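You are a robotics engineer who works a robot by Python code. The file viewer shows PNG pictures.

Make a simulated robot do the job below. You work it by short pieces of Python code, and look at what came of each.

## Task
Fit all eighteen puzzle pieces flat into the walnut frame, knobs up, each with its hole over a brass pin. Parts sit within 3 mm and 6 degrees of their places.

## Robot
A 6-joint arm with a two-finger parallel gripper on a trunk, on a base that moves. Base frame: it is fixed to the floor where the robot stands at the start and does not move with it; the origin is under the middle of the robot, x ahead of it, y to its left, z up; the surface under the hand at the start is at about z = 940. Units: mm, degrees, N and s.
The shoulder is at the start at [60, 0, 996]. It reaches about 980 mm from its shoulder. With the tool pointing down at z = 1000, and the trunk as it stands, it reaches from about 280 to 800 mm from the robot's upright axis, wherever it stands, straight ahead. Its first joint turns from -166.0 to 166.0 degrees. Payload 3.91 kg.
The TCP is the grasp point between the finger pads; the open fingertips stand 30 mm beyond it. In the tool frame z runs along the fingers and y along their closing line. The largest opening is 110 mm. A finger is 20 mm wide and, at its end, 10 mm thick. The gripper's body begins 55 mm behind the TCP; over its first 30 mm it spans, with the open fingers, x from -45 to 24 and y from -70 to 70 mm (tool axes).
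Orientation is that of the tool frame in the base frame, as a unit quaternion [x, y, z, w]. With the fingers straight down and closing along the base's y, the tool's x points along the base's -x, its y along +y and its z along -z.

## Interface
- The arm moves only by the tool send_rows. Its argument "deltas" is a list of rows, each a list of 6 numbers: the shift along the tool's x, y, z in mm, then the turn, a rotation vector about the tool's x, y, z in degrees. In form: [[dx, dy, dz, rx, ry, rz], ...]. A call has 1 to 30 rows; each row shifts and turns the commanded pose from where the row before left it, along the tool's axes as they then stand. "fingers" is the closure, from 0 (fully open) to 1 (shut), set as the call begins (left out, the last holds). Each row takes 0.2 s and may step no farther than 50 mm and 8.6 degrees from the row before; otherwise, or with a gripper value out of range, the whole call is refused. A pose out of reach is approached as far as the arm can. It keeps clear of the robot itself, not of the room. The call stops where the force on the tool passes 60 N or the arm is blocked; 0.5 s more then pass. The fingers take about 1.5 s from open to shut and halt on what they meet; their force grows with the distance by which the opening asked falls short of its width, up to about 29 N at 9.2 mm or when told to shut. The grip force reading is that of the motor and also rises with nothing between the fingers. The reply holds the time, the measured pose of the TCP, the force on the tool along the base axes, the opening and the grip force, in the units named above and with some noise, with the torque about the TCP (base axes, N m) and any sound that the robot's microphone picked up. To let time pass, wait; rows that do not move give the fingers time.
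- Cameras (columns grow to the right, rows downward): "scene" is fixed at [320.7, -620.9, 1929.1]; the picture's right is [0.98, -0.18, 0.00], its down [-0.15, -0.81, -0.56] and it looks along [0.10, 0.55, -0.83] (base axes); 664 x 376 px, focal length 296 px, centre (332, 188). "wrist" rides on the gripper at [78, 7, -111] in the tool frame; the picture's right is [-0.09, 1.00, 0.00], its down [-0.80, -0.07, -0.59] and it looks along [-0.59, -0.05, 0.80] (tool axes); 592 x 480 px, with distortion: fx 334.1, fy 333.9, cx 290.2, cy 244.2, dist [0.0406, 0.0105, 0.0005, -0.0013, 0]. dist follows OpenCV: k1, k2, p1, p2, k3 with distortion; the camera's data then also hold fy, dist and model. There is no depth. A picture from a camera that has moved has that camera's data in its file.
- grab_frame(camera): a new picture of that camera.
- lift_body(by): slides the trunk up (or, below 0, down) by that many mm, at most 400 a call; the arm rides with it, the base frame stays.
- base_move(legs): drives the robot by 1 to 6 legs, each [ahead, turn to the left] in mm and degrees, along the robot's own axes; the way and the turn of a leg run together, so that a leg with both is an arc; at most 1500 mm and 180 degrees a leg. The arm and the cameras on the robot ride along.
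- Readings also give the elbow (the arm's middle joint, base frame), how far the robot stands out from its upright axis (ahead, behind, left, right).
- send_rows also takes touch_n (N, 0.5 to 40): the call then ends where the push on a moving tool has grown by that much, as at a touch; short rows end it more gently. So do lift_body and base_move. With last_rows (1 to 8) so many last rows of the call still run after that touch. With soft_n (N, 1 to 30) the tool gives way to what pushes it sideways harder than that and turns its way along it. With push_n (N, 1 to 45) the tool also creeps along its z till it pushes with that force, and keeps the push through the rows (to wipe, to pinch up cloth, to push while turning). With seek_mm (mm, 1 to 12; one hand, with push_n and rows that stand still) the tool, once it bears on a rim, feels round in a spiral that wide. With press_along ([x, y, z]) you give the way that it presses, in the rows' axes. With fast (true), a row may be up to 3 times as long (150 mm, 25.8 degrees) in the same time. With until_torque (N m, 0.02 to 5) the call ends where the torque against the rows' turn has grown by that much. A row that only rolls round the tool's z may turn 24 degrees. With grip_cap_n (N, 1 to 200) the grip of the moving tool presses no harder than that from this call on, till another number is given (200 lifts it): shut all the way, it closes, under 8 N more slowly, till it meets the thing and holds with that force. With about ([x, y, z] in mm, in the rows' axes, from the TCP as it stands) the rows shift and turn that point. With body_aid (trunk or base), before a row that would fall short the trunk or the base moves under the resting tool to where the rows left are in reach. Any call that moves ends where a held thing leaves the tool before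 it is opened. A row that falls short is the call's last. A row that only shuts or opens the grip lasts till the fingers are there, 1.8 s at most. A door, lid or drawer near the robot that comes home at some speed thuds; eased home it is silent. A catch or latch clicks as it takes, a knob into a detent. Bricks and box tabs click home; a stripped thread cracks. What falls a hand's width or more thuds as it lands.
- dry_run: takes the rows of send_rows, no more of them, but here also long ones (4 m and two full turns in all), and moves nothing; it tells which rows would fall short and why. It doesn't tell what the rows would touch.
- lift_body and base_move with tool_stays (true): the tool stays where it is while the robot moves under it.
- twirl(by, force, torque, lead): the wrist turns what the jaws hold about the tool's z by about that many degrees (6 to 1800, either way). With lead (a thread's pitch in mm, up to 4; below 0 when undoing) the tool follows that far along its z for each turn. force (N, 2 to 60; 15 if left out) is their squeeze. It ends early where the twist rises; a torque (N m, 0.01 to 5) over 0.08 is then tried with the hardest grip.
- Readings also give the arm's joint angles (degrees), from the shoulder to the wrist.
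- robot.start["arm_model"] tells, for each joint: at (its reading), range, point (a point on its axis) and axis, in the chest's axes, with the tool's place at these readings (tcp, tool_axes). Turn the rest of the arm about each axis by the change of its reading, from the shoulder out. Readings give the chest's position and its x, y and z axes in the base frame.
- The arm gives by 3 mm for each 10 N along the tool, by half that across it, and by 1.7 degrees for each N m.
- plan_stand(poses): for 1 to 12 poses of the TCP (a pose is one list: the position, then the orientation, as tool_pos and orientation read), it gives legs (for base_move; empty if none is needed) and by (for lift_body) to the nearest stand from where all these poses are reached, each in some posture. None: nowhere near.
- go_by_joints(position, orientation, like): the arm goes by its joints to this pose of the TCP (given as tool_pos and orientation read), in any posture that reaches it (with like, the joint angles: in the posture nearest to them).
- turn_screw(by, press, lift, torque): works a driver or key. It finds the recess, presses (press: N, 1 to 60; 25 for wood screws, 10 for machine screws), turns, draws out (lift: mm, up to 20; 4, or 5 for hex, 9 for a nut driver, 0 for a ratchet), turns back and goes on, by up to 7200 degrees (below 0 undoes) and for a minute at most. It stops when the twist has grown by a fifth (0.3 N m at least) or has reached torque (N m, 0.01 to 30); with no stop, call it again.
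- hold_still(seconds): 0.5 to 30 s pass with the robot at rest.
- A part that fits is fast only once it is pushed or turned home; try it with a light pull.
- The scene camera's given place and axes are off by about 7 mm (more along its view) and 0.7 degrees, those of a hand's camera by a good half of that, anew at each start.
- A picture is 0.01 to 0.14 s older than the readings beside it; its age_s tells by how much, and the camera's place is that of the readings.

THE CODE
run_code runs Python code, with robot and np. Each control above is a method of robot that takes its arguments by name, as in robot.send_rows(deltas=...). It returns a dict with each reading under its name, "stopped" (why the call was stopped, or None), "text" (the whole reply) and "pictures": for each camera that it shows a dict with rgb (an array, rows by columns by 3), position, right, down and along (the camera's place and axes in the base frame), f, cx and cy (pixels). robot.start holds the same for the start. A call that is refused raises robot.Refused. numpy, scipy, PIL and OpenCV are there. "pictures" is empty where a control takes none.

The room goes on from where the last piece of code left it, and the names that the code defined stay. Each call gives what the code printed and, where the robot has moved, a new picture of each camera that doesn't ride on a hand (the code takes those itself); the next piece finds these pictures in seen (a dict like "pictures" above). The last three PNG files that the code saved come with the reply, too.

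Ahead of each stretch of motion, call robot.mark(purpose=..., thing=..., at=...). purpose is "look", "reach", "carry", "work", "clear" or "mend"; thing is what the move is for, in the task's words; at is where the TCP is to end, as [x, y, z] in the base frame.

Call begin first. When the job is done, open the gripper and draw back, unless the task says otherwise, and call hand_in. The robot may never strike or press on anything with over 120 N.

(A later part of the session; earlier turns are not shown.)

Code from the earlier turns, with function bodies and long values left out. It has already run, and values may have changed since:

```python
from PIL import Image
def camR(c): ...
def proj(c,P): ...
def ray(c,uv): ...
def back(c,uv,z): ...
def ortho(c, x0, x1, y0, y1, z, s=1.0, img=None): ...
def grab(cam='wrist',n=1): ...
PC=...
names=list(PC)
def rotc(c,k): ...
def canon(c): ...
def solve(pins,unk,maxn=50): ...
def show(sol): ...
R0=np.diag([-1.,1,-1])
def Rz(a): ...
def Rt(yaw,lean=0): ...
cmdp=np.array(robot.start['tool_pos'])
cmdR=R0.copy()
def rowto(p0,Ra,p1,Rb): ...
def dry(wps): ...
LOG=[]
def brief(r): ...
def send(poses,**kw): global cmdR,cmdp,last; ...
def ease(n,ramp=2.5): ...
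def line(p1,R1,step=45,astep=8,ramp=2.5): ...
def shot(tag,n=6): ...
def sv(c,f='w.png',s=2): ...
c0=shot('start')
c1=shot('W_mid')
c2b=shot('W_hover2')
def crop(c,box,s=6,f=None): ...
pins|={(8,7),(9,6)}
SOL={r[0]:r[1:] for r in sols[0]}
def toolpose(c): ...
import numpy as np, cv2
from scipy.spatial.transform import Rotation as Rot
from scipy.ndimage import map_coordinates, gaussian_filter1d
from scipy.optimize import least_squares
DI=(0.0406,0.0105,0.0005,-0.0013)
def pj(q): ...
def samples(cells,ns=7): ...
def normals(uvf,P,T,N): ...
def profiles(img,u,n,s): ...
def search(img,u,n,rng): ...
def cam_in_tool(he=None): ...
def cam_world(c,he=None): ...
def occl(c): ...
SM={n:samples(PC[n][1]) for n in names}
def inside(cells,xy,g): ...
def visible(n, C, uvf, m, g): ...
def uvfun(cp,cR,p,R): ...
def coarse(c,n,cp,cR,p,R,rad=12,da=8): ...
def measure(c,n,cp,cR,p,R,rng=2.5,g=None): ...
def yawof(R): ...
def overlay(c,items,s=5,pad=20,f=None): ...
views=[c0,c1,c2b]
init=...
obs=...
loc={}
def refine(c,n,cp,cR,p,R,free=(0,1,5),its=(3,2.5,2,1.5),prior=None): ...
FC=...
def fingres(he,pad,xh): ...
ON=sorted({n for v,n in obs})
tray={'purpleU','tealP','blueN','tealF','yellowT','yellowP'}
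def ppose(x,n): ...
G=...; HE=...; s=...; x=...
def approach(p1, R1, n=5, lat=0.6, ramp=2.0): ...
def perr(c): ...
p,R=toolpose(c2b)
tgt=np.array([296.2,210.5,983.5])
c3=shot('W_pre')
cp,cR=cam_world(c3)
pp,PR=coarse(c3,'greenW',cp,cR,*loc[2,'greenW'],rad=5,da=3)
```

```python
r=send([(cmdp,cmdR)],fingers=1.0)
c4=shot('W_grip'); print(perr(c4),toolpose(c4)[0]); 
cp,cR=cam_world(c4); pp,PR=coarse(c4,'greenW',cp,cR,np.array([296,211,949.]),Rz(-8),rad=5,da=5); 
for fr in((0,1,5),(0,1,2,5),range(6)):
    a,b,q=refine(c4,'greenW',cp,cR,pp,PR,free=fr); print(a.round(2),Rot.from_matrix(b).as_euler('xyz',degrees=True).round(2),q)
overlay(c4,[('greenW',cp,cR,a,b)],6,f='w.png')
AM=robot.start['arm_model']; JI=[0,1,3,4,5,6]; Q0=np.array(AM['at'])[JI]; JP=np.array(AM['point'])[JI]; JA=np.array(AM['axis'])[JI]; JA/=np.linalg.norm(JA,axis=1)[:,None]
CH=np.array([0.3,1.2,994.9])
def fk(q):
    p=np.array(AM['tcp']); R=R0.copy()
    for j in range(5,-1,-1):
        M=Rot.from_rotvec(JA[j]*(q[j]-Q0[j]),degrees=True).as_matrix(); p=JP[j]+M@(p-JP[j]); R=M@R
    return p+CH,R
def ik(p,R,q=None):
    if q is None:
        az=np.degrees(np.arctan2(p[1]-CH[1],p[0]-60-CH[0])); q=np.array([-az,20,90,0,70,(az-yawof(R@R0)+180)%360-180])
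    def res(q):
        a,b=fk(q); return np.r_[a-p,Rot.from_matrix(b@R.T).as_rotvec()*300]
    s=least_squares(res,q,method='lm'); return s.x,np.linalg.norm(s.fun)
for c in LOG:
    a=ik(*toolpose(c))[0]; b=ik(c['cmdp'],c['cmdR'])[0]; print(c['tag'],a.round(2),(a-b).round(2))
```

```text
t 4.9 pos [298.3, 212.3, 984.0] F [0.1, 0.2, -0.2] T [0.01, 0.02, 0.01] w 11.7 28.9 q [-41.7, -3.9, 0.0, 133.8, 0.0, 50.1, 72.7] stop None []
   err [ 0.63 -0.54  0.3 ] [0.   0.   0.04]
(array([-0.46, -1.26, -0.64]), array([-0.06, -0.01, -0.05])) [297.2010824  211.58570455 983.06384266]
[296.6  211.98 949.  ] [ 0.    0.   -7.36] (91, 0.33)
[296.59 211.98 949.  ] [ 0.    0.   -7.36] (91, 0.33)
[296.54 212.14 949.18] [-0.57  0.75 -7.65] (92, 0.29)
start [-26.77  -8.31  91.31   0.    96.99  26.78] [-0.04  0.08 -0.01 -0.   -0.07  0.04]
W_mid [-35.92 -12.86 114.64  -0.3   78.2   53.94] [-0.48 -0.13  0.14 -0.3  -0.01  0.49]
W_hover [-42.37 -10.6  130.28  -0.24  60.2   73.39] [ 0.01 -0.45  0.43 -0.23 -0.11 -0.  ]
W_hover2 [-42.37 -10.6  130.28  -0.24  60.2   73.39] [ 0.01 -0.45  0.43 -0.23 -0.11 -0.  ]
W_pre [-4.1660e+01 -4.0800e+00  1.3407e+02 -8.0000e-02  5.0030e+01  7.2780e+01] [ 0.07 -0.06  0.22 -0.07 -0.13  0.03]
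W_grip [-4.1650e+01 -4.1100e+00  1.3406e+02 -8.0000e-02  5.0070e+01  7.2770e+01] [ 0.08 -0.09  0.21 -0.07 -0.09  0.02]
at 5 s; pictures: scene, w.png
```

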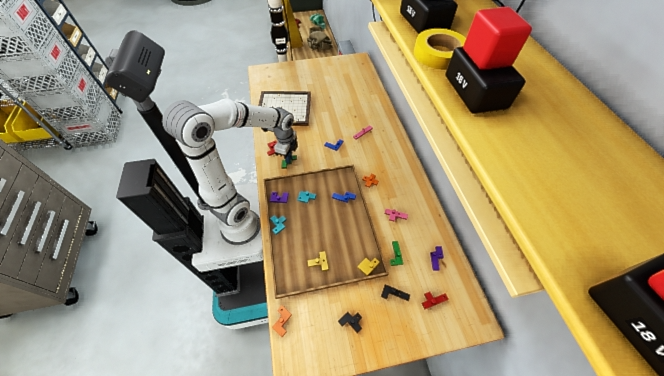

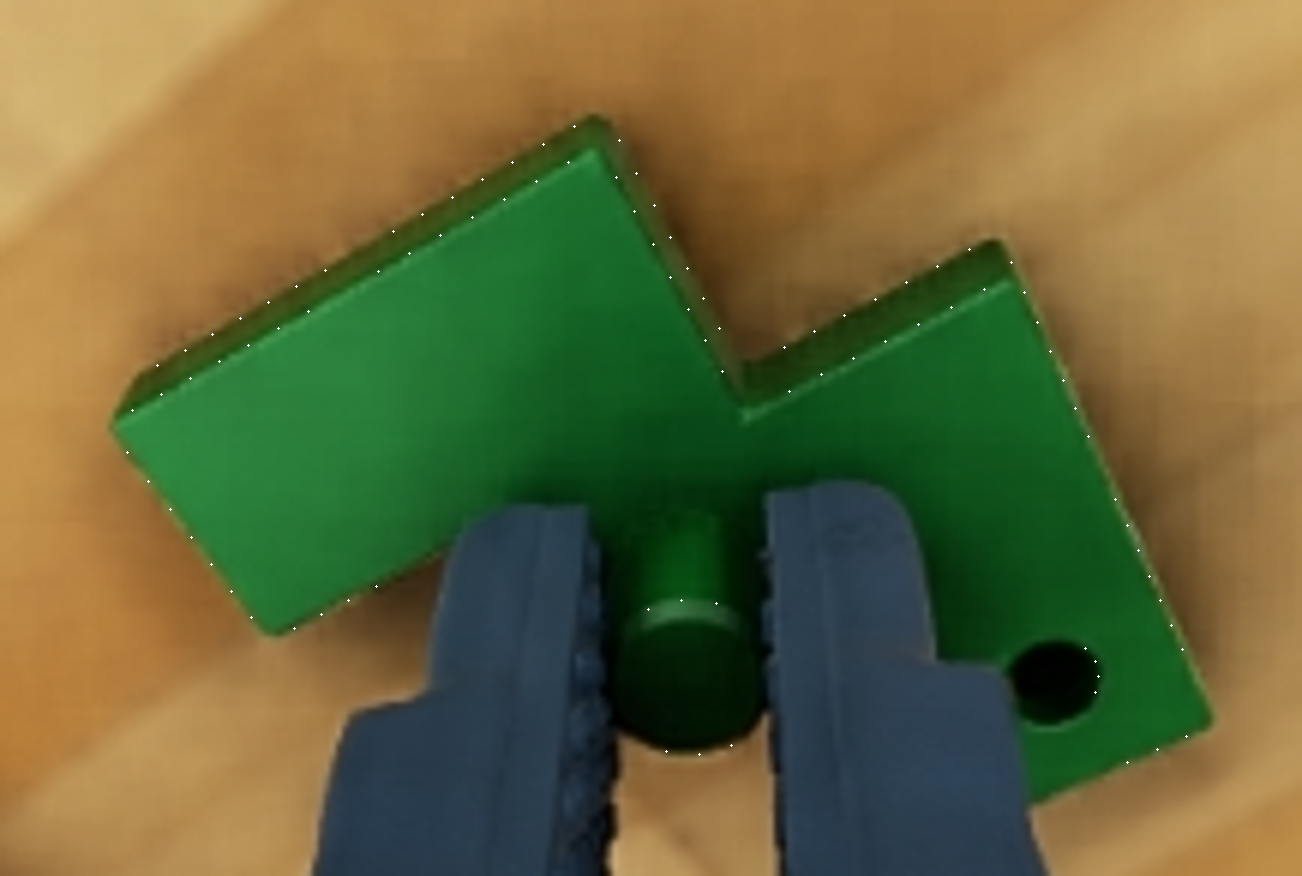

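```python
cy,cl=-31.,0.   # commanded yaw (unwrapped) and lean
def arc(p1,y1,l1=0.,zc=1050,k0=1,k1=1,nu=3,nd=4,ramp=3.0,bulge=None,step=47,astep=8.4):
    p1=np.array(p1,float); p0=cmdp.copy(); E=cmdR@Rt(cy,cl).T; ev=Rot.from_matrix(E).as_rotvec()
    for n in range(3,80):
        N=n+k0+k1
        if N<max(nu,nd): continue
        u=np.r_[np.zeros(k0),ease(n,ramp),np.ones(k1)]
        z=p0[2]+(zc-p0[2])*np.r_[ease(nu,1.5),np.ones(N-nu)]+(p1[2]-zc)*np.r_[np.zeros(N-nd),ease(nd,2)]
        xy=p0[:2]+(p1-p0)[:2]*u[:,None]
        if bulge is not None: xy=xy+np.array(bulge)*(4*u*(1-u))[:,None]
        P=np.c_[xy,z]
        if np.linalg.norm(np.diff(np.vstack([p0,P]),axis=0),axis=1).max()<=step and np.diff(np.r_[0,u]).max()*np.hypot(y1-cy,l1-cl)<=astep: break
    return [(P[i],Rot.from_rotvec(ev*(1-u[i])).as_matrix()@Rt(cy+(y1-cy)*u[i],cl+(l1-cl)*u[i])) for i in range(N)]
robot.mark(purpose='carry',thing='green W puzzle piece',at=[233,603,990])
ps=arc((280,510,1095),92,zc=1095,k1=0,nu=8); print(len(ps))
r=send(ps); cy=92.
c5=shot('F_over'); print(perr(c5)); sv(c5)
```

```text
19
t 9.2 pos [277.9, 510.9, 1096.1] F [0.2, -0.8, -0.5] T [0.05, 0.03, 0.01] w 11.7 28.7 q [-66.8, 22.6, 0.0, 80.9, -0.2, 76.7, -25.0] stop None []
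   err [-2.1  0.9  1.1] [ 0.   -0.16 -0.06]
(array([ 0.67, -0.48,  1.56]), array([-0.19, -0.23, -0.11]))
at 9 s; pictures: scene, w.png
```

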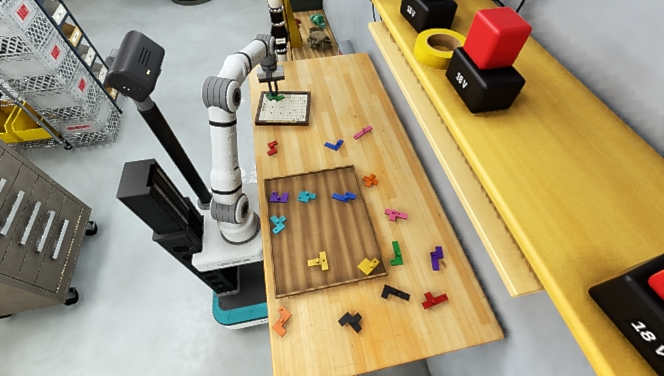

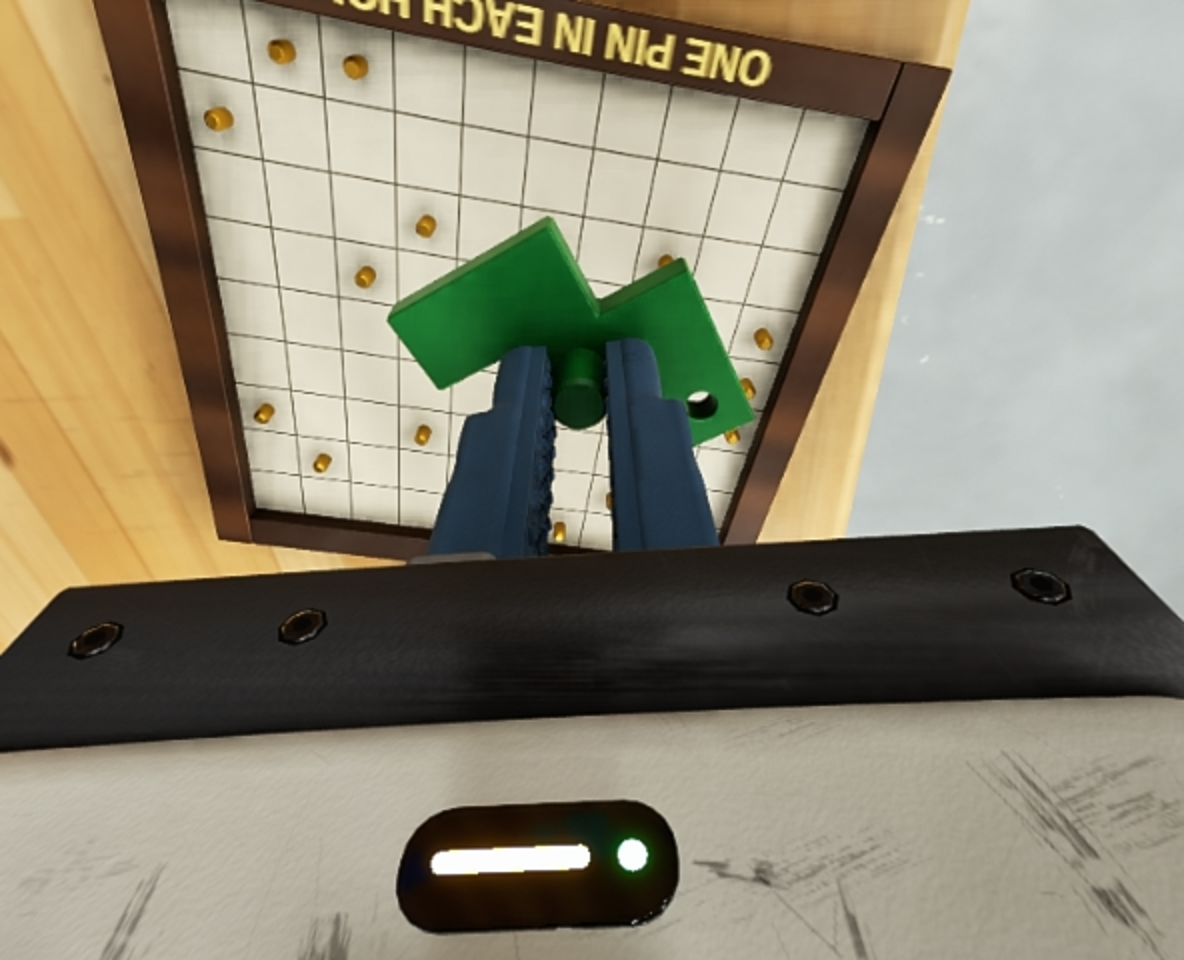

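```python
print(c5['pstd']); c5b=shot('F_over2'); print(perr(c5b),c5b['pstd'])
PIT=22.
# grid samples in cell units; origin at the centre of cell (0,0)
GP=[];GT=[];GN=[]
for i in range(9):
    for j in range(9):
        for u in(-.3,-.1,.1,.3): GP.append((i+.5,j+u,0));GT.append((0,1,0));GN.append((1,0,0))
for j in range(8):
    for i in range(10):
        for u in(-.3,-.1,.1,.3): GP.append((i+u,j+.5,0));GT.append((1,0,0));GN.append((0,1,0))
GP,GT,GN=[np.array(a,float) for a in(GP,GT,GN)]
def piecemask(m,n,f):
    for (i,j) in PC[n][1]:
        P=np.array([((i+a)*PIT,(j+b)*PIT,z) for a in(-.5,.5) for b in(-.5,.5) for z in(0,-G[2])])
        cv2.fillConvexPoly(m,cv2.convexHull(np.clip(f(P),-3000,3000).round().astype(np.int32)),1)
    P=np.array([(7*np.cos(t),7*np.sin(t),z) for t in np.arange(0,6.28,.5) for z in(0,16)])
    cv2.fillConvexPoly(m,cv2.convexHull(np.clip(f(P),-3000,3000).round().astype(np.int32)),1)
def linesearch(gray,u,n,rng):
    h=.25; s=np.arange(-rng-3,rng+3.01,h); pr=profiles(gray,u,n,s); g=gaussian_filter1d(pr,.8/h,axis=1,order=2)/h**2
    lvl=np.median(pr,axis=1); g=g[:,12:-12]; s=s[12:-12]; k=g.argmax(1); ok=(k>0)&(k<len(s)-1); k=np.clip(k,1,len(s)-2); r=np.arange(len(k))
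    a,b,c=g[r,k-1],g[r,k],g[r,k+1]; d=s[k]+h*np.clip(.5*(a-c)/(a-2*b+c-1e-9),-1,1)
    sym=np.abs(pr[r,k+12-10]-pr[r,k+12+10])<.15*lvl
    return u+d[:,None]*n,b,ok&(b>.03*lvl)&sym&(lvl>70)
def freeat(m,u):
    ui=u.round().astype(int); ok=(ui[:,0]>=0)&(ui[:,0]<592)&(ui[:,1]>=0)&(ui[:,1]<480); ok[ok]=m[ui[ok,1],ui[ok,0]]==0; return ok
def gridmeas(c,cp,cR,p,R,m,rng):
    u,nn=normals(uvfun(cp,cR,p,R),GP*PIT,GT,GN); idx=np.where(freeat(m,u))[0]
    if len(idx)==0: return idx,np.zeros((0,2)),np.zeros((0,2))
    e,b,o=linesearch(cv2.cvtColor(c['rgb'],cv2.COLOR_RGB2GRAY),u[idx],nn[idx],rng); return idx[o],e[o],nn[idx][o]
def gridfit(c,cp,cR,p,R,m,free=range(6),its=(4,3,2,1.5)):
    free=list(free); p0,Rb=p.copy(),R.copy(); x=np.zeros(len(free))
    def pose(x):
        d=np.zeros(6); d[free]=x; return p0+Rb@d[:3],Rb@Rot.from_rotvec(d[3:],degrees=True).as_matrix()
    for rng in its:
        idx,e,nn=gridmeas(c,cp,cR,p,R,m,rng)
        s=least_squares(lambda x:((uvfun(cp,cR,*pose(x))(GP[idx]*PIT)-e)*nn).sum(1),x,loss='soft_l1',f_scale=.2); x=s.x; p,R=pose(x)
    return p,R,(len(idx),round(float(np.sqrt(np.mean(s.fun**2))),2))
def eul(R): return Rot.from_matrix(R).as_euler('xyz',degrees=True).round(2)
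cp,cR=cam_world(c5b)
pp=[((8,0),(281,52)),((7,0),(355,67)),((9,1),(219,119)),((6,2),(426,226)),((9,6),(264,413)),((8,7),(322,463)),((0,3),(764,339))]
s=least_squares(lambda x:np.concatenate([uvfun(cp,cR,x[:3],Rz(x[3]))(np.array([i*22,j*22,4.]))-np.array(u)/2 for (i,j),u in pp]),[185,495,946,-10]); print(s.x,s.fun.round(1))
# piece in the hand
G[0]=22.; G[1]=.7
tp,tR=toolpose(c4); hand=(tR.T@(np.array([296.6,212,949])-tp),tR.T@Rz(-7.4))
for cc in(c4,c5b):
  for fr in((0,1,5),(0,1,2,5),range(6)):
    a,b,q=refine(cc,'greenW',*cam_in_tool(),*hand,free=fr); print(a.round(2),eul(R0@b),q)
m=occl(c5b); piecemask(m,'greenW',uvfun(*cam_in_tool(),*hand)); m=cv2.dilate(m,np.ones((5,5),np.uint8))
for fr in((0,1,2,5),range(6)):
    Fp,FR,q=gridfit(c5b,cp,cR,s.x[:3],Rz(s.x[3]),m,fr); print(Fp.round(2),eul(FR),q)
crop(c5b,(70,0,230,130),8,'a.png'); crop(c5b,(340,20,490,240),6,'b.png')
```

```text
[5.68434189e-14 0.00000000e+00 2.27373675e-13]
(array([ 0.67, -0.48,  1.56]), array([-0.19, -0.23, -0.11])) [5.68434189e-14 0.00000000e+00 2.27373675e-13]
[198.03918035 483.70079611 954.31288087 -11.78795276] [ 0.2 -0.2  0.1 -0.2  0.   0.  -0.2  0.1  0.2  0.3 -0.   0.2 -0.3 -0.1]
[ 0.64  0.09 34.06] [6.000e-02 2.000e-02 2.374e+01] (91, 0.39)
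[3.300e-01 1.000e-02 3.493e+01] [6.000e-02 2.000e-02 2.373e+01] (90, 0.34)
[ 0.47  0.14 34.73] [-0.6   0.75 23.41] (92, 0.29)
[8.800e-01 3.000e-02 3.406e+01] [6.000e-02 2.000e-02 2.382e+01] (92, 0.38)
[ 7.700e-01 -2.000e-02  3.441e+01] [6.000e-02 2.000e-02 2.384e+01] (91, 0.36)
[ 0.82 -0.09 34.32] [ 1.28  0.35 24.21] (78, 0.3)
[198.16 483.14 955.39] [  0.     0.   -11.86] (350, 0.16)
[198.09 483.24 955.12] [ -0.22  -0.25 -11.9 ] (350, 0.14)
at 9 s; pictures: a.png, b.png
```

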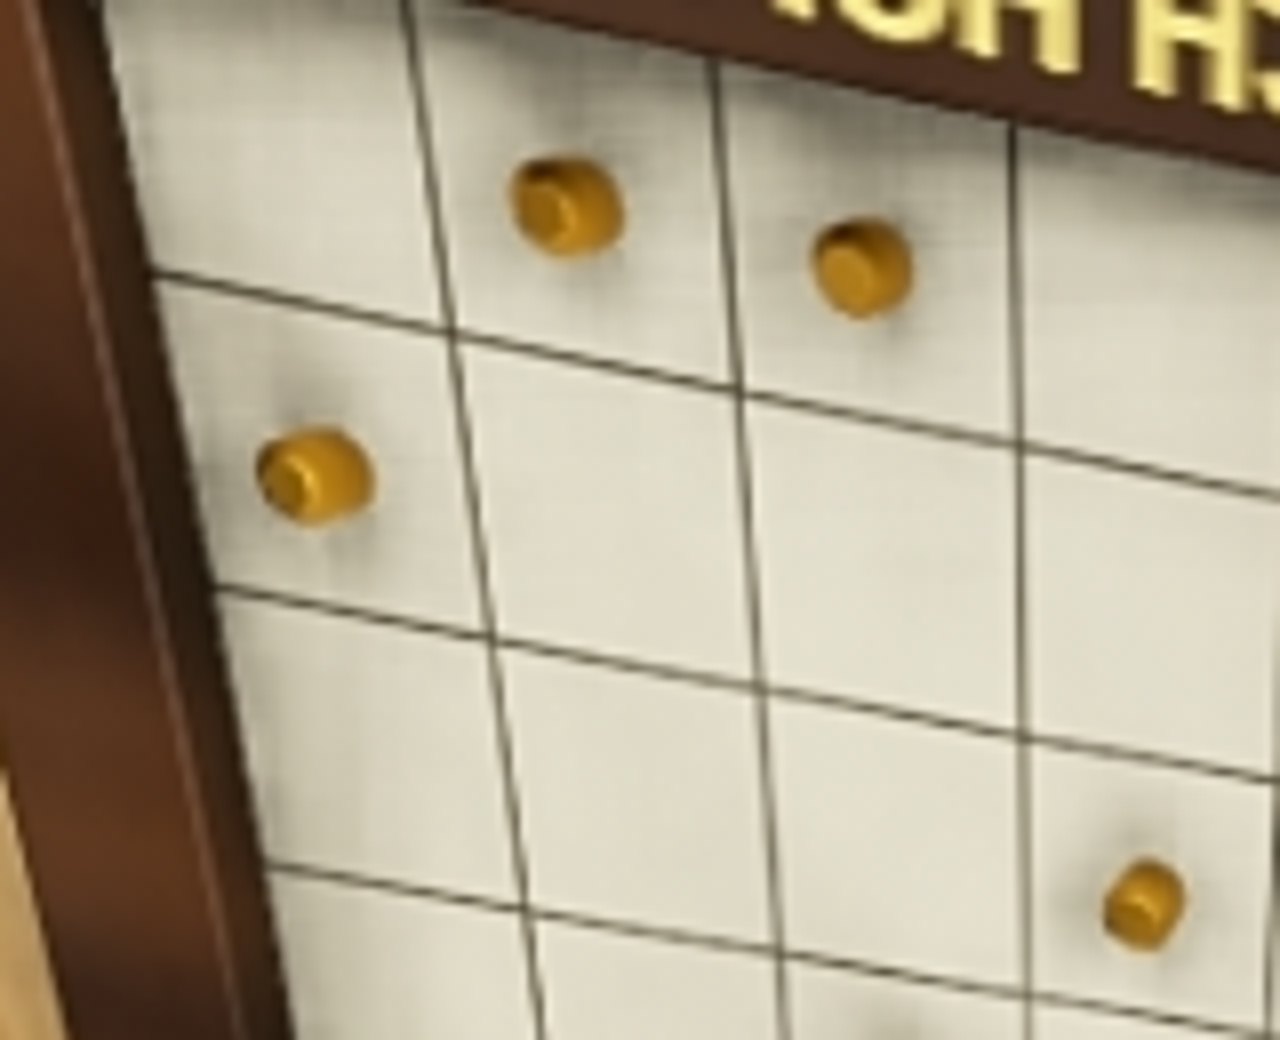

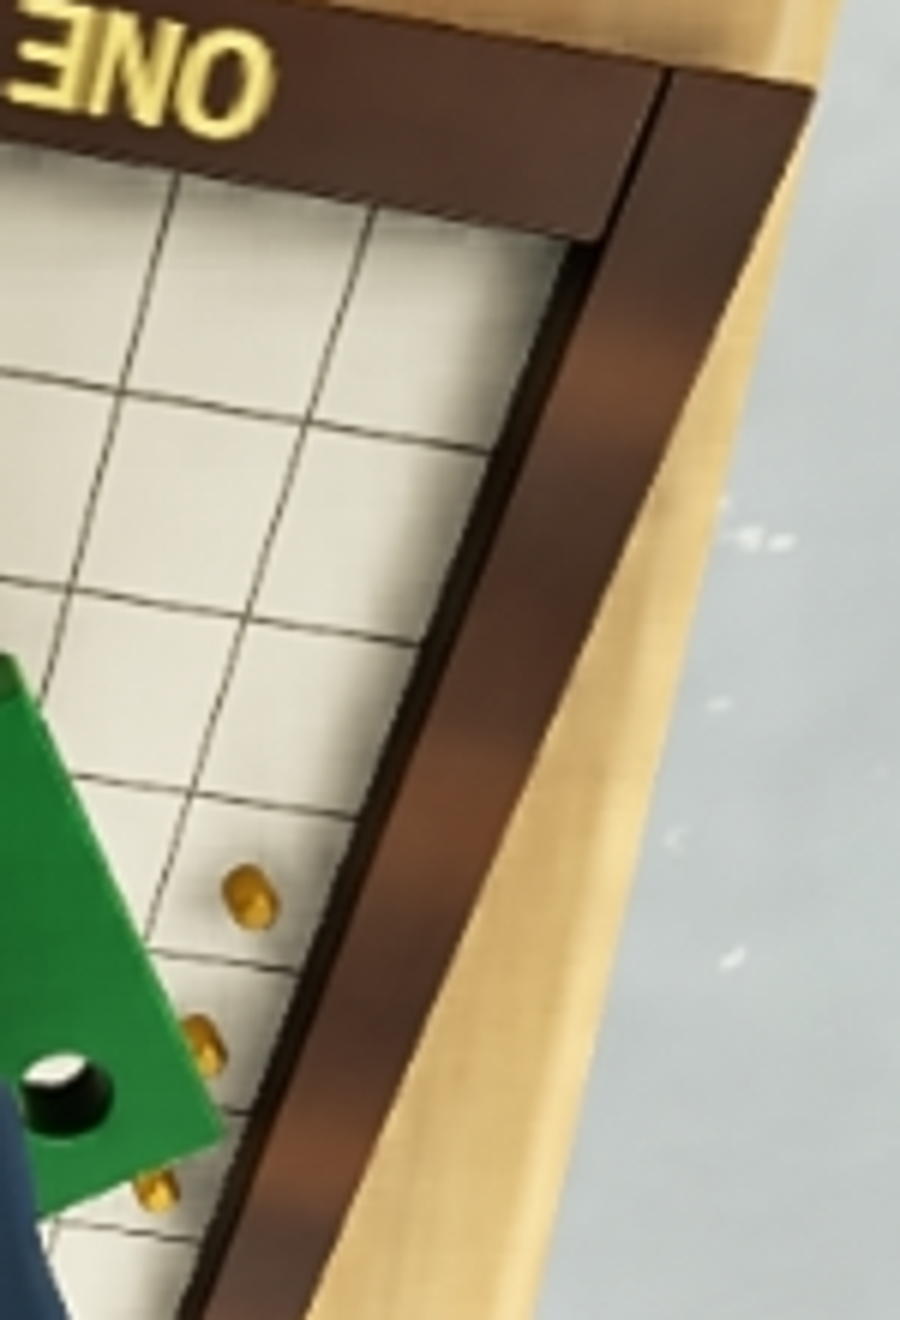

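```python
Fp=np.array([198.15,483.15,955.3]); Fy=-11.87; FR=Rz(Fy)
def slot(n,p=None,R=None):
    p=Fp if p is None else p; R=FR if R is None else R
    k,i,j=SOL[n]; return p+R@np.array([i*PIT,j*PIT,G[2]]),R@Rz(90*k)
hp,hR,q=refine(c5b,'greenW',*cam_in_tool(),*hand,free=(0,1,2,5)); hand=(hp,hR)
sp,sR=slot('greenW'); yw=yawof(sR@hR.T@R0); tg=sp-Rt(yw)@hp; print(tg,yw)
robot.mark(purpose='carry',thing='green W puzzle piece',at=tg.round(1).tolist())
ps=arc(tg+[0,0,18],yw,zc=1095,k0=0,k1=1,nd=10); print(len(ps))
r=send(ps); cy=yw
c6=shot('W_over'); print(perr(c6),c6['pstd']); sv(c6)
print(fk(np.array(r['joint angles'])[JI])[0]-cmdp)
cp,cR=cam_world(c6)
for fr in((0,1,2,5),range(6)):
    a,b,q=gridfit(c6,cp,cR,Fp,FR,m,fr,its=(8,5,3,2,1.5)); print(a.round(2),eul(b),q,slot('greenW',a,b)[0]-sp)
```

```text
[241.67127698 586.70593901 998.79014403] 144.28516978933763
11
t 11.9 pos [242.5, 587.3, 1017.2] F [-1.2, 0.3, 0.3] T [0.02, -0.02, -0.03] w 11.7 28.7 q [-72.7, 33.7, 0.0, 75.3, 0.1, 71.1, -71.4] stop None []
   err [0.83 0.59 0.41] [-0.18  0.18 -0.29]
(array([ 1.57, -0.86, -0.4 ]), array([-0.07,  0.05, -0.29])) [0. 0. 0.]
[1.30354251 1.8819448  0.3369835 ]
[197.82 484.45 953.85] [  0.     0.   -11.95] (204, 0.16) [-0.18186473  1.23717363 -1.45212862]
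[197.77 484.42 953.46] [ -0.02  -0.41 -11.96] (202, 0.1) [-0.28898293  1.22112162 -1.72101028]
at 12 s; pictures: scene, w.png
```

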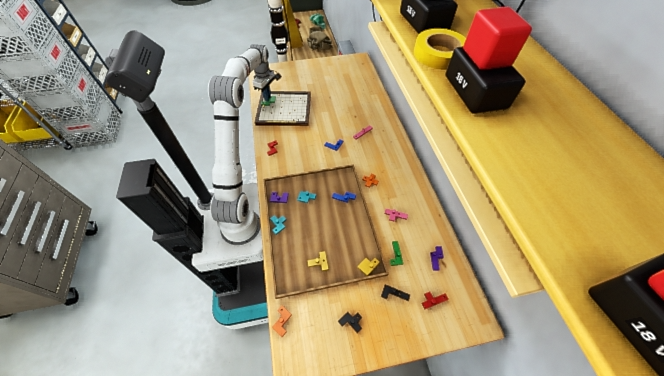

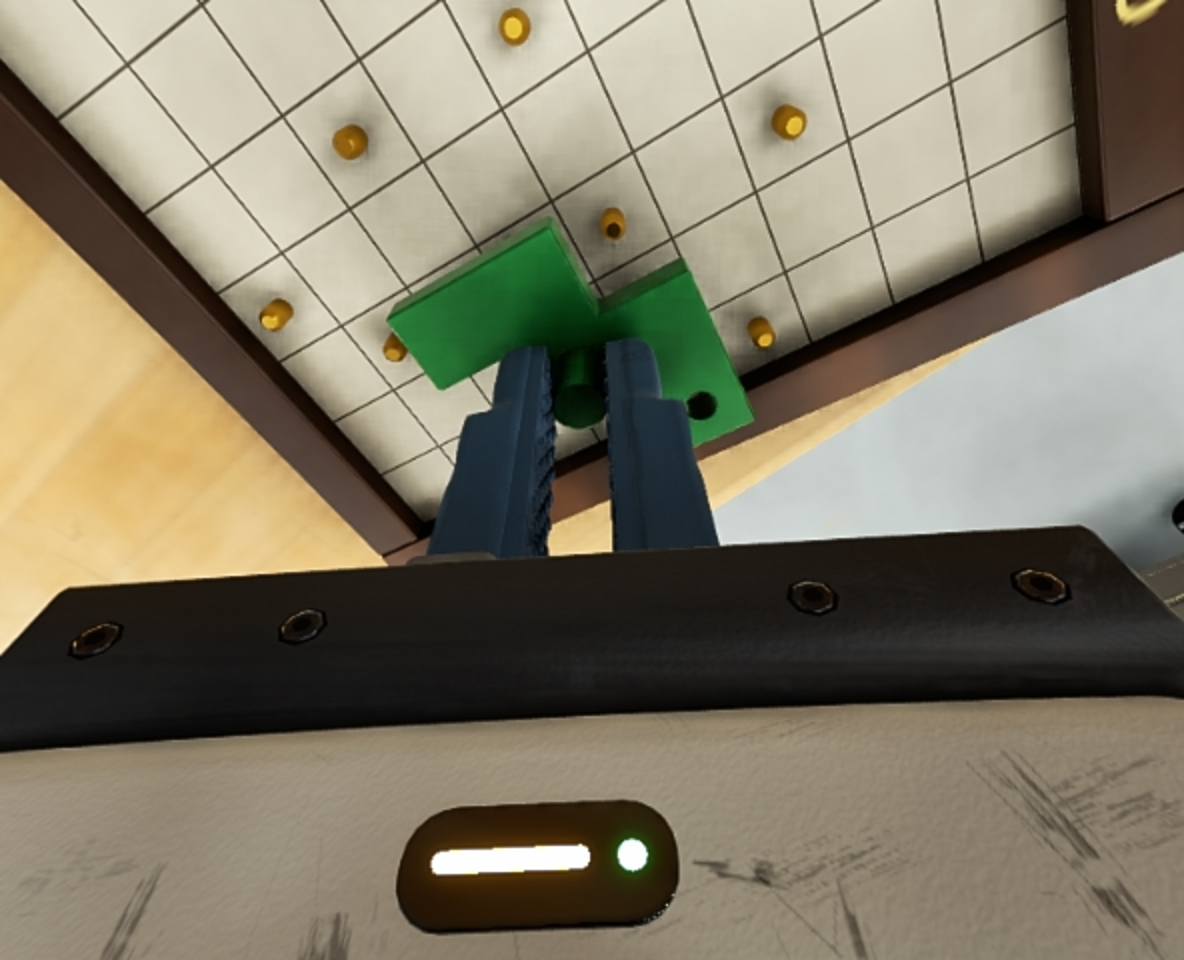

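```python
def tool_in_frame(c,a,b):
    tp,tR=toolpose(c); return b.T@(tp-a),b.T@tR
fits={}
for cc in(c5b,c6):
    cp,cR=cam_world(cc); a,b,q=gridfit(cc,cp,cR,Fp,FR,m,its=(8,5,3,2,1.5)); fits[cc['tag']]=(cp,cR,a,b)
# rim samples: point = B + Nout*(off) + z
RB=[];RT=[];RN=[]
for t in np.arange(-.2,9.3,.25):
    RB+= [(t,-.5,0),(t,8.5,0)]; RT+=[(1,0,0)]*2; RN+=[(0,-1,0),(0,1,0)]
for t in np.arange(-.2,8.3,.25):
    RB+= [(-.5,t,0),(9.5,t,0)]; RT+=[(0,1,0)]*2; RN+=[(-1,0,0),(1,0,0)]
RB,RT,RN=[np.array(a,float) for a in(RB,RT,RN)]
def rimpts(off,z): return RB*PIT+RN*off+[0,0,z]
def draw(c,U,box,s,f,cols=None):
    im=np.array(crop(c,box,s))
    for k,u in enumerate(U):
        for a,b in u:
            if abs(a)<2000 and abs(b)<2000: cv2.circle(im,(int(round((a-box[0]+.5)*s-.5)),int(round((b-box[1]+.5)*s-.5))),1,[(255,0,0),(0,255,255),(0,255,0),(255,0,255),(255,255,255)][k%5],-1)
    Image.fromarray(im).save(f)
def circ(i,j,r,z): t=np.arange(0,6.28,.4); return np.c_[i*PIT+r*np.cos(t),j*PIT+r*np.sin(t),np.full_like(t,z)]
f=uvfun(*fits['W_over'])
U=[f(rimpts(.7,0)),f(rimpts(.7,9)),f(rimpts(16.7,9)),f(np.vstack([circ(i,j,3,0) for i,j in pins])),f(np.vstack([circ(i,j,1.8,8) for i,j in pins]))]
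draw(c6,U,(360,0,592,200),6,'a.png'); draw(c6,U,(0,0,280,290),4,'b.png')
```

```text
at 12 s; pictures: a.png, b.png
```

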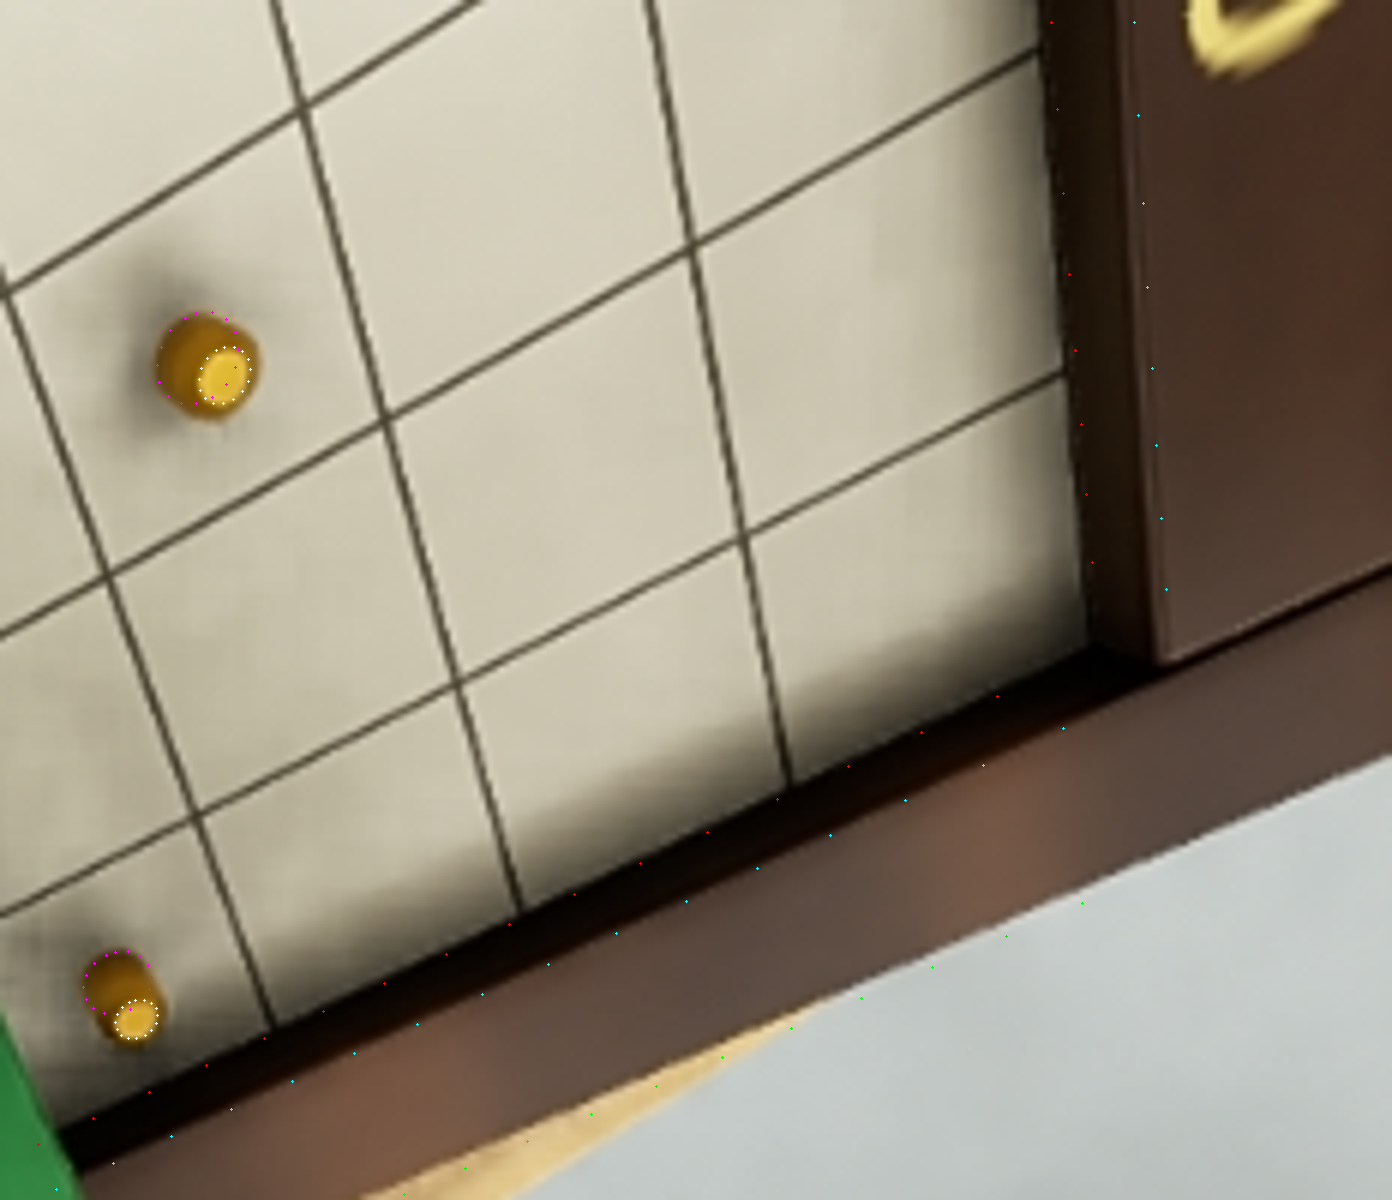

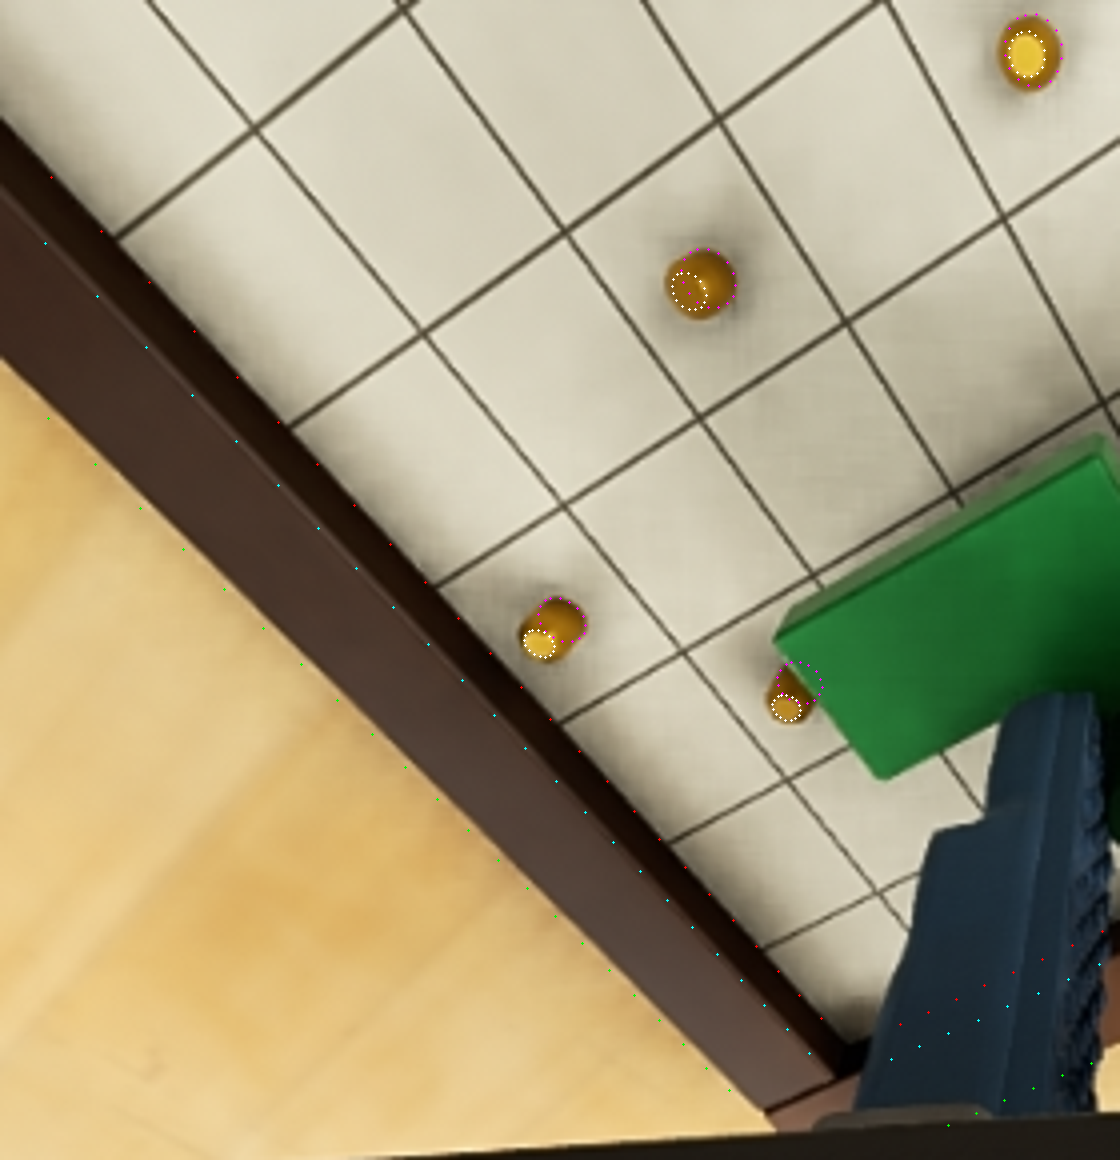

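```python
RG=np.array([0.,8.7,16.])  # inner offset, height, outer offset
def rimmeas(c,cp,cR,p,R,m,rng):
    f=uvfun(cp,cR,p,R); C=R.T@(cp-p); out=[]
    for kind in range(3):
        P=rimP(kind,RG); u,nn=normals(f,P,RT,RN); s=((C-P)*RN).sum(1)
        ok=freeat(m,u)&(((P@R.T+p-cp)@cR.T)[:,2]>40)&((s<0) if kind in(0,2) else (s>0))
        idx=np.where(ok)[0]
        if len(idx): 
            e,b,o=search(c['rgb'],u[idx],nn[idx],rng); o&=b>12; out.append((kind,idx[o],e[o],nn[idx][o]))
    return out
def rimP(kind,rg): return rimpts(rg[0],0) if kind==0 else rimpts(rg[0],rg[1]) if kind==1 else rimpts(rg[2],rg[1])
for it in range(2):
    D=[(fits[cc['tag']],rimmeas(cc,*fits[cc['tag']],m,2)) for cc in(c5b,c6)]
    s=least_squares(lambda x:np.concatenate([((uvfun(*F)(rimP(k,x)[idx])-e)*nn).sum(1) for F,ms in D for k,idx,e,nn in ms]),RG,loss='soft_l1',f_scale=.3); RG=s.x; print(RG,np.std(s.fun),np.sqrt(np.diag(np.linalg.inv(s.jac.T@s.jac)))*.2)
for F,ms in D:
    for k,idx,e,nn in ms:
        r_=((uvfun(*F)(rimP(k,RG)[idx])-e)*nn).sum(1)
        for nrm in np.unique(RN[idx],axis=0):
            o=(RN[idx]==nrm).all(1); print(k,nrm,o.sum(),r_[o].mean().round(2),r_[o].std().round(2))
for cc in(c3,c4,c5b,c6):
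    a,b,q=refine(cc,'greenW',*cam_in_tool(),*(hand if cc is not c3 else (hand[0]+[0,-1.7,0],hand[1])),free=(0,1,2,5)); print(a.round(2),eul(R0@b),q)
    idx,e,nn=measure(cc,'greenW',*cam_in_tool(),a,b,1.5); A,T,N,K=SM['greenW']; r_=((e-uvfun(*cam_in_tool(),a,b)((A@G)[idx]))*nn).sum(1)
    fac=((b.T@(cam_in_tool()[0]-a)-A@G)*N).sum(1)[idx]>0
    print([(k,f_,int(o.sum()),round(float(r_[o].mean()),2),round(float(r_[o].std()),2)) for k in range(4) for f_ in(0,1) for o in[(K[idx]==k)&(fac==f_)] if o.sum()])
overlay(c6,[('greenW',*cam_in_tool(),a,b)],7,f='w.png')
```

```text
[ 0.03056906  8.59865321 15.59588305] 0.1976690098083629 [0.01321969 0.12157832 0.08051894]
[ 0.03300867  8.60289417 15.59360627] 0.19794427728820502 [0.01319923 0.12124101 0.08020476]
0 [-1.  0.  0.] 25 -0.16 0.14
0 [0. 1. 0.] 10 -0.17 0.12
0 [1. 0. 0.] 33 0.12 0.11
1 [ 0. -1.  0.] 31 0.09 0.16
2 [-1.  0.  0.] 30 -0.17 0.09
2 [0. 1. 0.] 6 0.09 0.1
2 [1. 0. 0.] 33 0.18 0.11
0 [-1.  0.  0.] 16 -0.03 0.08
0 [ 0. -1.  0.] 7 0.45 0.07
0 [0. 1. 0.] 24 -0.27 0.08
2 [-1.  0.  0.] 19 0.01 0.09
2 [0. 1. 0.] 22 -0.08 0.08
[ 0.21 -1.76 34.65] [6.000e-02 2.000e-02 2.323e+01] (87, 0.3)
[(0, 0, 13, -0.06, 0.48), (0, 1, 28, -0.09, 0.26), (1, 1, 31, 0.44, 0.37), (3, 0, 8, 0.25, 0.22), (3, 1, 7, -0.14, 0.33)]
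[3.300e-01 1.000e-02 3.493e+01] [6.000e-02 2.000e-02 2.373e+01] (90, 0.34)
[(0, 0, 14, -0.03, 0.32), (0, 1, 28, 0.03, 0.47), (1, 1, 38, 0.24, 0.47), (2, 0, 2, 0.17, 0.06), (2, 1, 2, 0.24, 0.11), (3, 0, 3, 0.16, 0.12), (3, 1, 3, -0.05, 0.08)]
[ 7.700e-01 -2.000e-02  3.441e+01] [6.000e-02 2.000e-02 2.384e+01] (91, 0.36)
[(0, 0, 15, -0.05, 0.28), (0, 1, 25, -0.1, 0.51), (1, 1, 41, 0.05, 0.33), (2, 0, 2, 0.69, 0.06), (2, 1, 2, -0.46, 0.64), (3, 0, 3, 0.48, 0.13), (3, 1, 3, -0.45, 0.22)]
[ 0.9   0.12 33.76] [6.000e-02 2.000e-02 2.333e+01] (86, 0.39)
[(0, 0, 15, 0.22, 0.44), (0, 1, 26, -0.01, 0.51), (1, 1, 36, 0.04, 0.48), (2, 0, 2, -0.19, 0.05), (2, 1, 2, -0.12, 0.02), (3, 0, 3, -0.55, 0.26), (3, 1, 2, -0.1, 0.19)]
at 12 s; pictures: w.png
```

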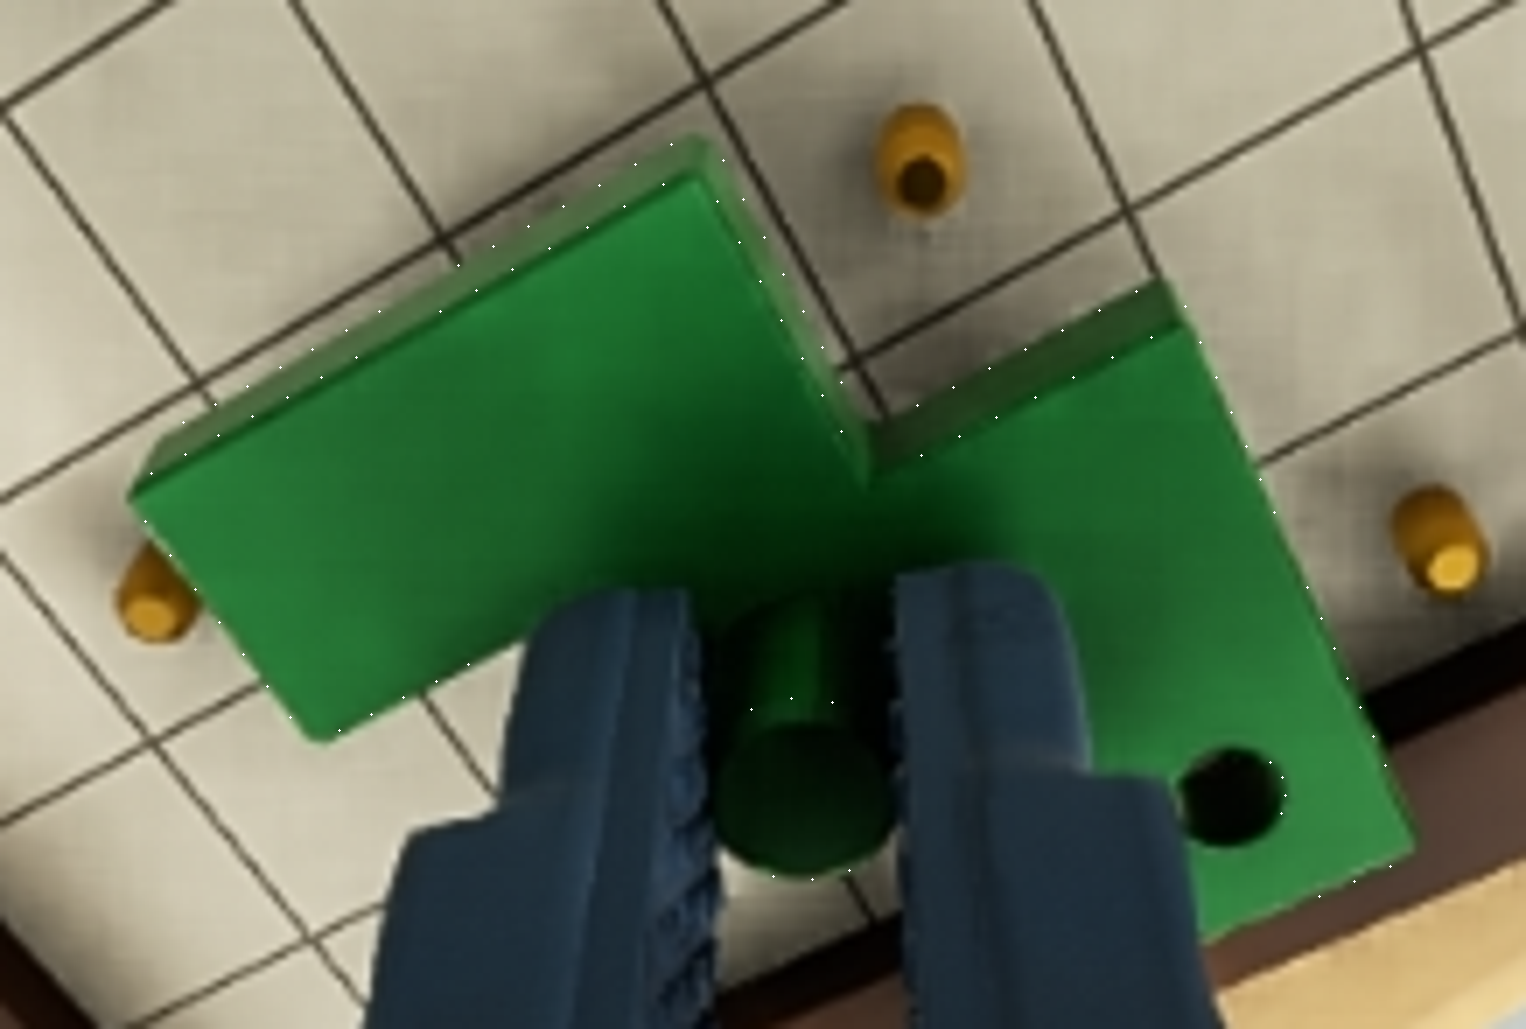

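```python
cp,cR=cam_in_tool()
def backx(uv,x=10):
    n=cv2.undistortPoints(np.array(uv,float).reshape(-1,1,2),np.array([[334.1,0,290.2],[0,333.9,244.2],[0,0,1]]),np.array(DI+(0,))).reshape(-1,2)
    d=np.c_[n,np.ones(len(n))]@cR; return cp+d*((x-cp[0])/d[:,0])[:,None]
print(backx(np.array([(500,362),(492,410),(464,418),(458,460),(433,553),(653,352),(661,398),(688,402),(694,445),(717,543)])/2-.25).round(1))
def occl(c):
    cp,cR=cam_in_tool(); m=np.zeros((480,592),np.uint8); w=c['w']/2
    for s in(-1,1):
        for Ps in([(0,30.3),(9,30.3),(10.7,26),(10.7,-10),(0,-10)],[(0,2),(15,2),(15,-12),(17.5,-55),(0,-55)]):
            P=np.array([(x,s*(w+y),z) for x in(-10,10) for y,z in Ps])
            cv2.fillConvexPoly(m,cv2.convexHull(pj((P-cp)@cR.T).round().astype(np.int32)),1)
    cv2.fillPoly(m,[np.array([(0,293),(592,258),(592,480),(0,480)])],1)
    m[:2]=1;m[:,:2]=1;m[:,-2:]=1
    return cv2.dilate(m,np.ones((5,5),np.uint8))
CHF=.5
def mpts(n,C,g):
    A,T,N,K=SM[n]; P=A@g; D=C-P; t=np.minimum(1,np.abs((D*N).sum(1))/np.abs(D[:,2])); fac=(D*N).sum(1)>0
    P=P-N*(np.where(K<=1,np.where((K==0)&fac,.1,t*CHF),0))[:,None]
    return P,np.where(K==0,np.where(fac,.25,1),np.where(K==1,.7,np.where(K==2,1,np.where(fac,.1,.3))))
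def refine(c,n,cp,cR,p,R,free=(0,1,5),its=(3,2.5,2,1.5),prior=None):
    free=list(free); p0,Rb=p.copy(),R.copy(); x=np.zeros(len(free))
    def pose(x):
        d=np.zeros(6); d[free]=x; return p0+Rb@d[:3],Rb@Rot.from_rotvec(d[3:],degrees=True).as_matrix()
    for rng in its:
        idx,e,nn=measure(c,n,cp,cR,p,R,rng); P,wt=mpts(n,R.T@(cp-p),G); P,wt=P[idx],wt[idx]
        def res(x):
            r=((uvfun(cp,cR,*pose(x))(P)-e)*nn).sum(1)*wt
            return r if prior is None else np.r_[r,x*prior]
        s=least_squares(res,x,loss='soft_l1',f_scale=.25); x=s.x; p,R=pose(x)
    return p,R,(len(idx),round(float(np.sqrt(np.mean(s.fun**2))),2))
OB=[(c1,'greenW',cam_world(c1),loc[1,'greenW']),(c2b,'greenW',cam_world(c2b),loc[2,'greenW']),(c1,'purpleU',cam_world(c1),loc[1,'purpleU']),(c2b,'purpleU',cam_world(c2b),loc[2,'purpleU']),(c3,'greenW',cam_in_tool(),(hand[0]+[0,-1.7,0],hand[1]))]+[(cc,'greenW',cam_in_tool(),hand) for cc in(c4,c5b,c6)]
for it in range(3):
    Z=[]
    for cc,n,cm,ps_ in OB:
        a,b,q=refine(cc,n,*cm,*ps_,free=(0,1,2,5)); Z.append((n,cm,a,b,measure(cc,n,*cm,a,b,1.5)))
        if it==2: print(cc['tag'],n,a.round(2),eul(b if a[2]>500 else R0@b)[2],q)
    def res(x):
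        g=np.r_[22,x[:5]]; r=[]
        for k,(n,cm,a,b,(idx,e,nn)) in enumerate(Z):
            d=x[5+4*k:9+4*k]; P,wt=mpts(n,b.T@(cm[0]-a),g); r.append(((uvfun(*cm,a+d[:3],b@Rz(d[3]))(P[idx])-e)*nn).sum(1)*wt[idx])
        return np.concatenate(r)
    s=least_squares(res,np.r_[G[1:],np.zeros(4*len(Z))],loss='soft_l1',f_scale=.25); G[1:]=s.x[:5]; print(G.round(2),np.std(s.fun))
np.set_printoptions(suppress=True)
im=c6['rgb'].copy(); im[occl(c6)>0]//=2; Image.fromarray(im).resize((1184,960)).save('w.png')
```

```text
[[ 10.  -16.2  22.8]
 [ 10.  -15.5   1.5]
 [ 10.  -20.6  -0.8]
 [ 10.  -19.5 -15.4]
 [ 10.  -19.3 -39.4]
 [ 10.   16.8  22. ]
 [ 10.   16.7   1.4]
 [ 10.   21.4  -0.9]
 [ 10.   20.6 -15.7]
 [ 10.   20.5 -40.9]]
[22.    0.6   9.91  3.92  6.38 15.47] 0.24305435894338814
[22.    0.59  9.89  3.92  6.35 15.5 ] 0.2412492484943233
W_mid greenW [296.35 210.73 949.25] -7.82 (104, 0.34)
W_hover2 greenW [296.4  210.02 949.18] -7.95 (100, 0.21)
W_mid purpleU [234.87  23.18 953.83] -14.96 (123, 0.24)
W_hover2 purpleU [234.8   23.3  955.12] -15.04 (116, 0.13)
W_pre greenW [ 0.2  -1.94 34.69] 22.94 (97, 0.25)
W_grip greenW [ 0.39 -0.13 34.72] 23.54 (102, 0.23)
F_over2 greenW [ 0.63  0.04 34.25] 23.69 (101, 0.23)
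W_over greenW [6.800e-01 1.000e-02 3.395e+01] 23.56 (94, 0.28)
[22.    0.59  9.88  3.93  6.35 15.5 ] 0.2413925814960139
at 12 s; pictures: w.png
```

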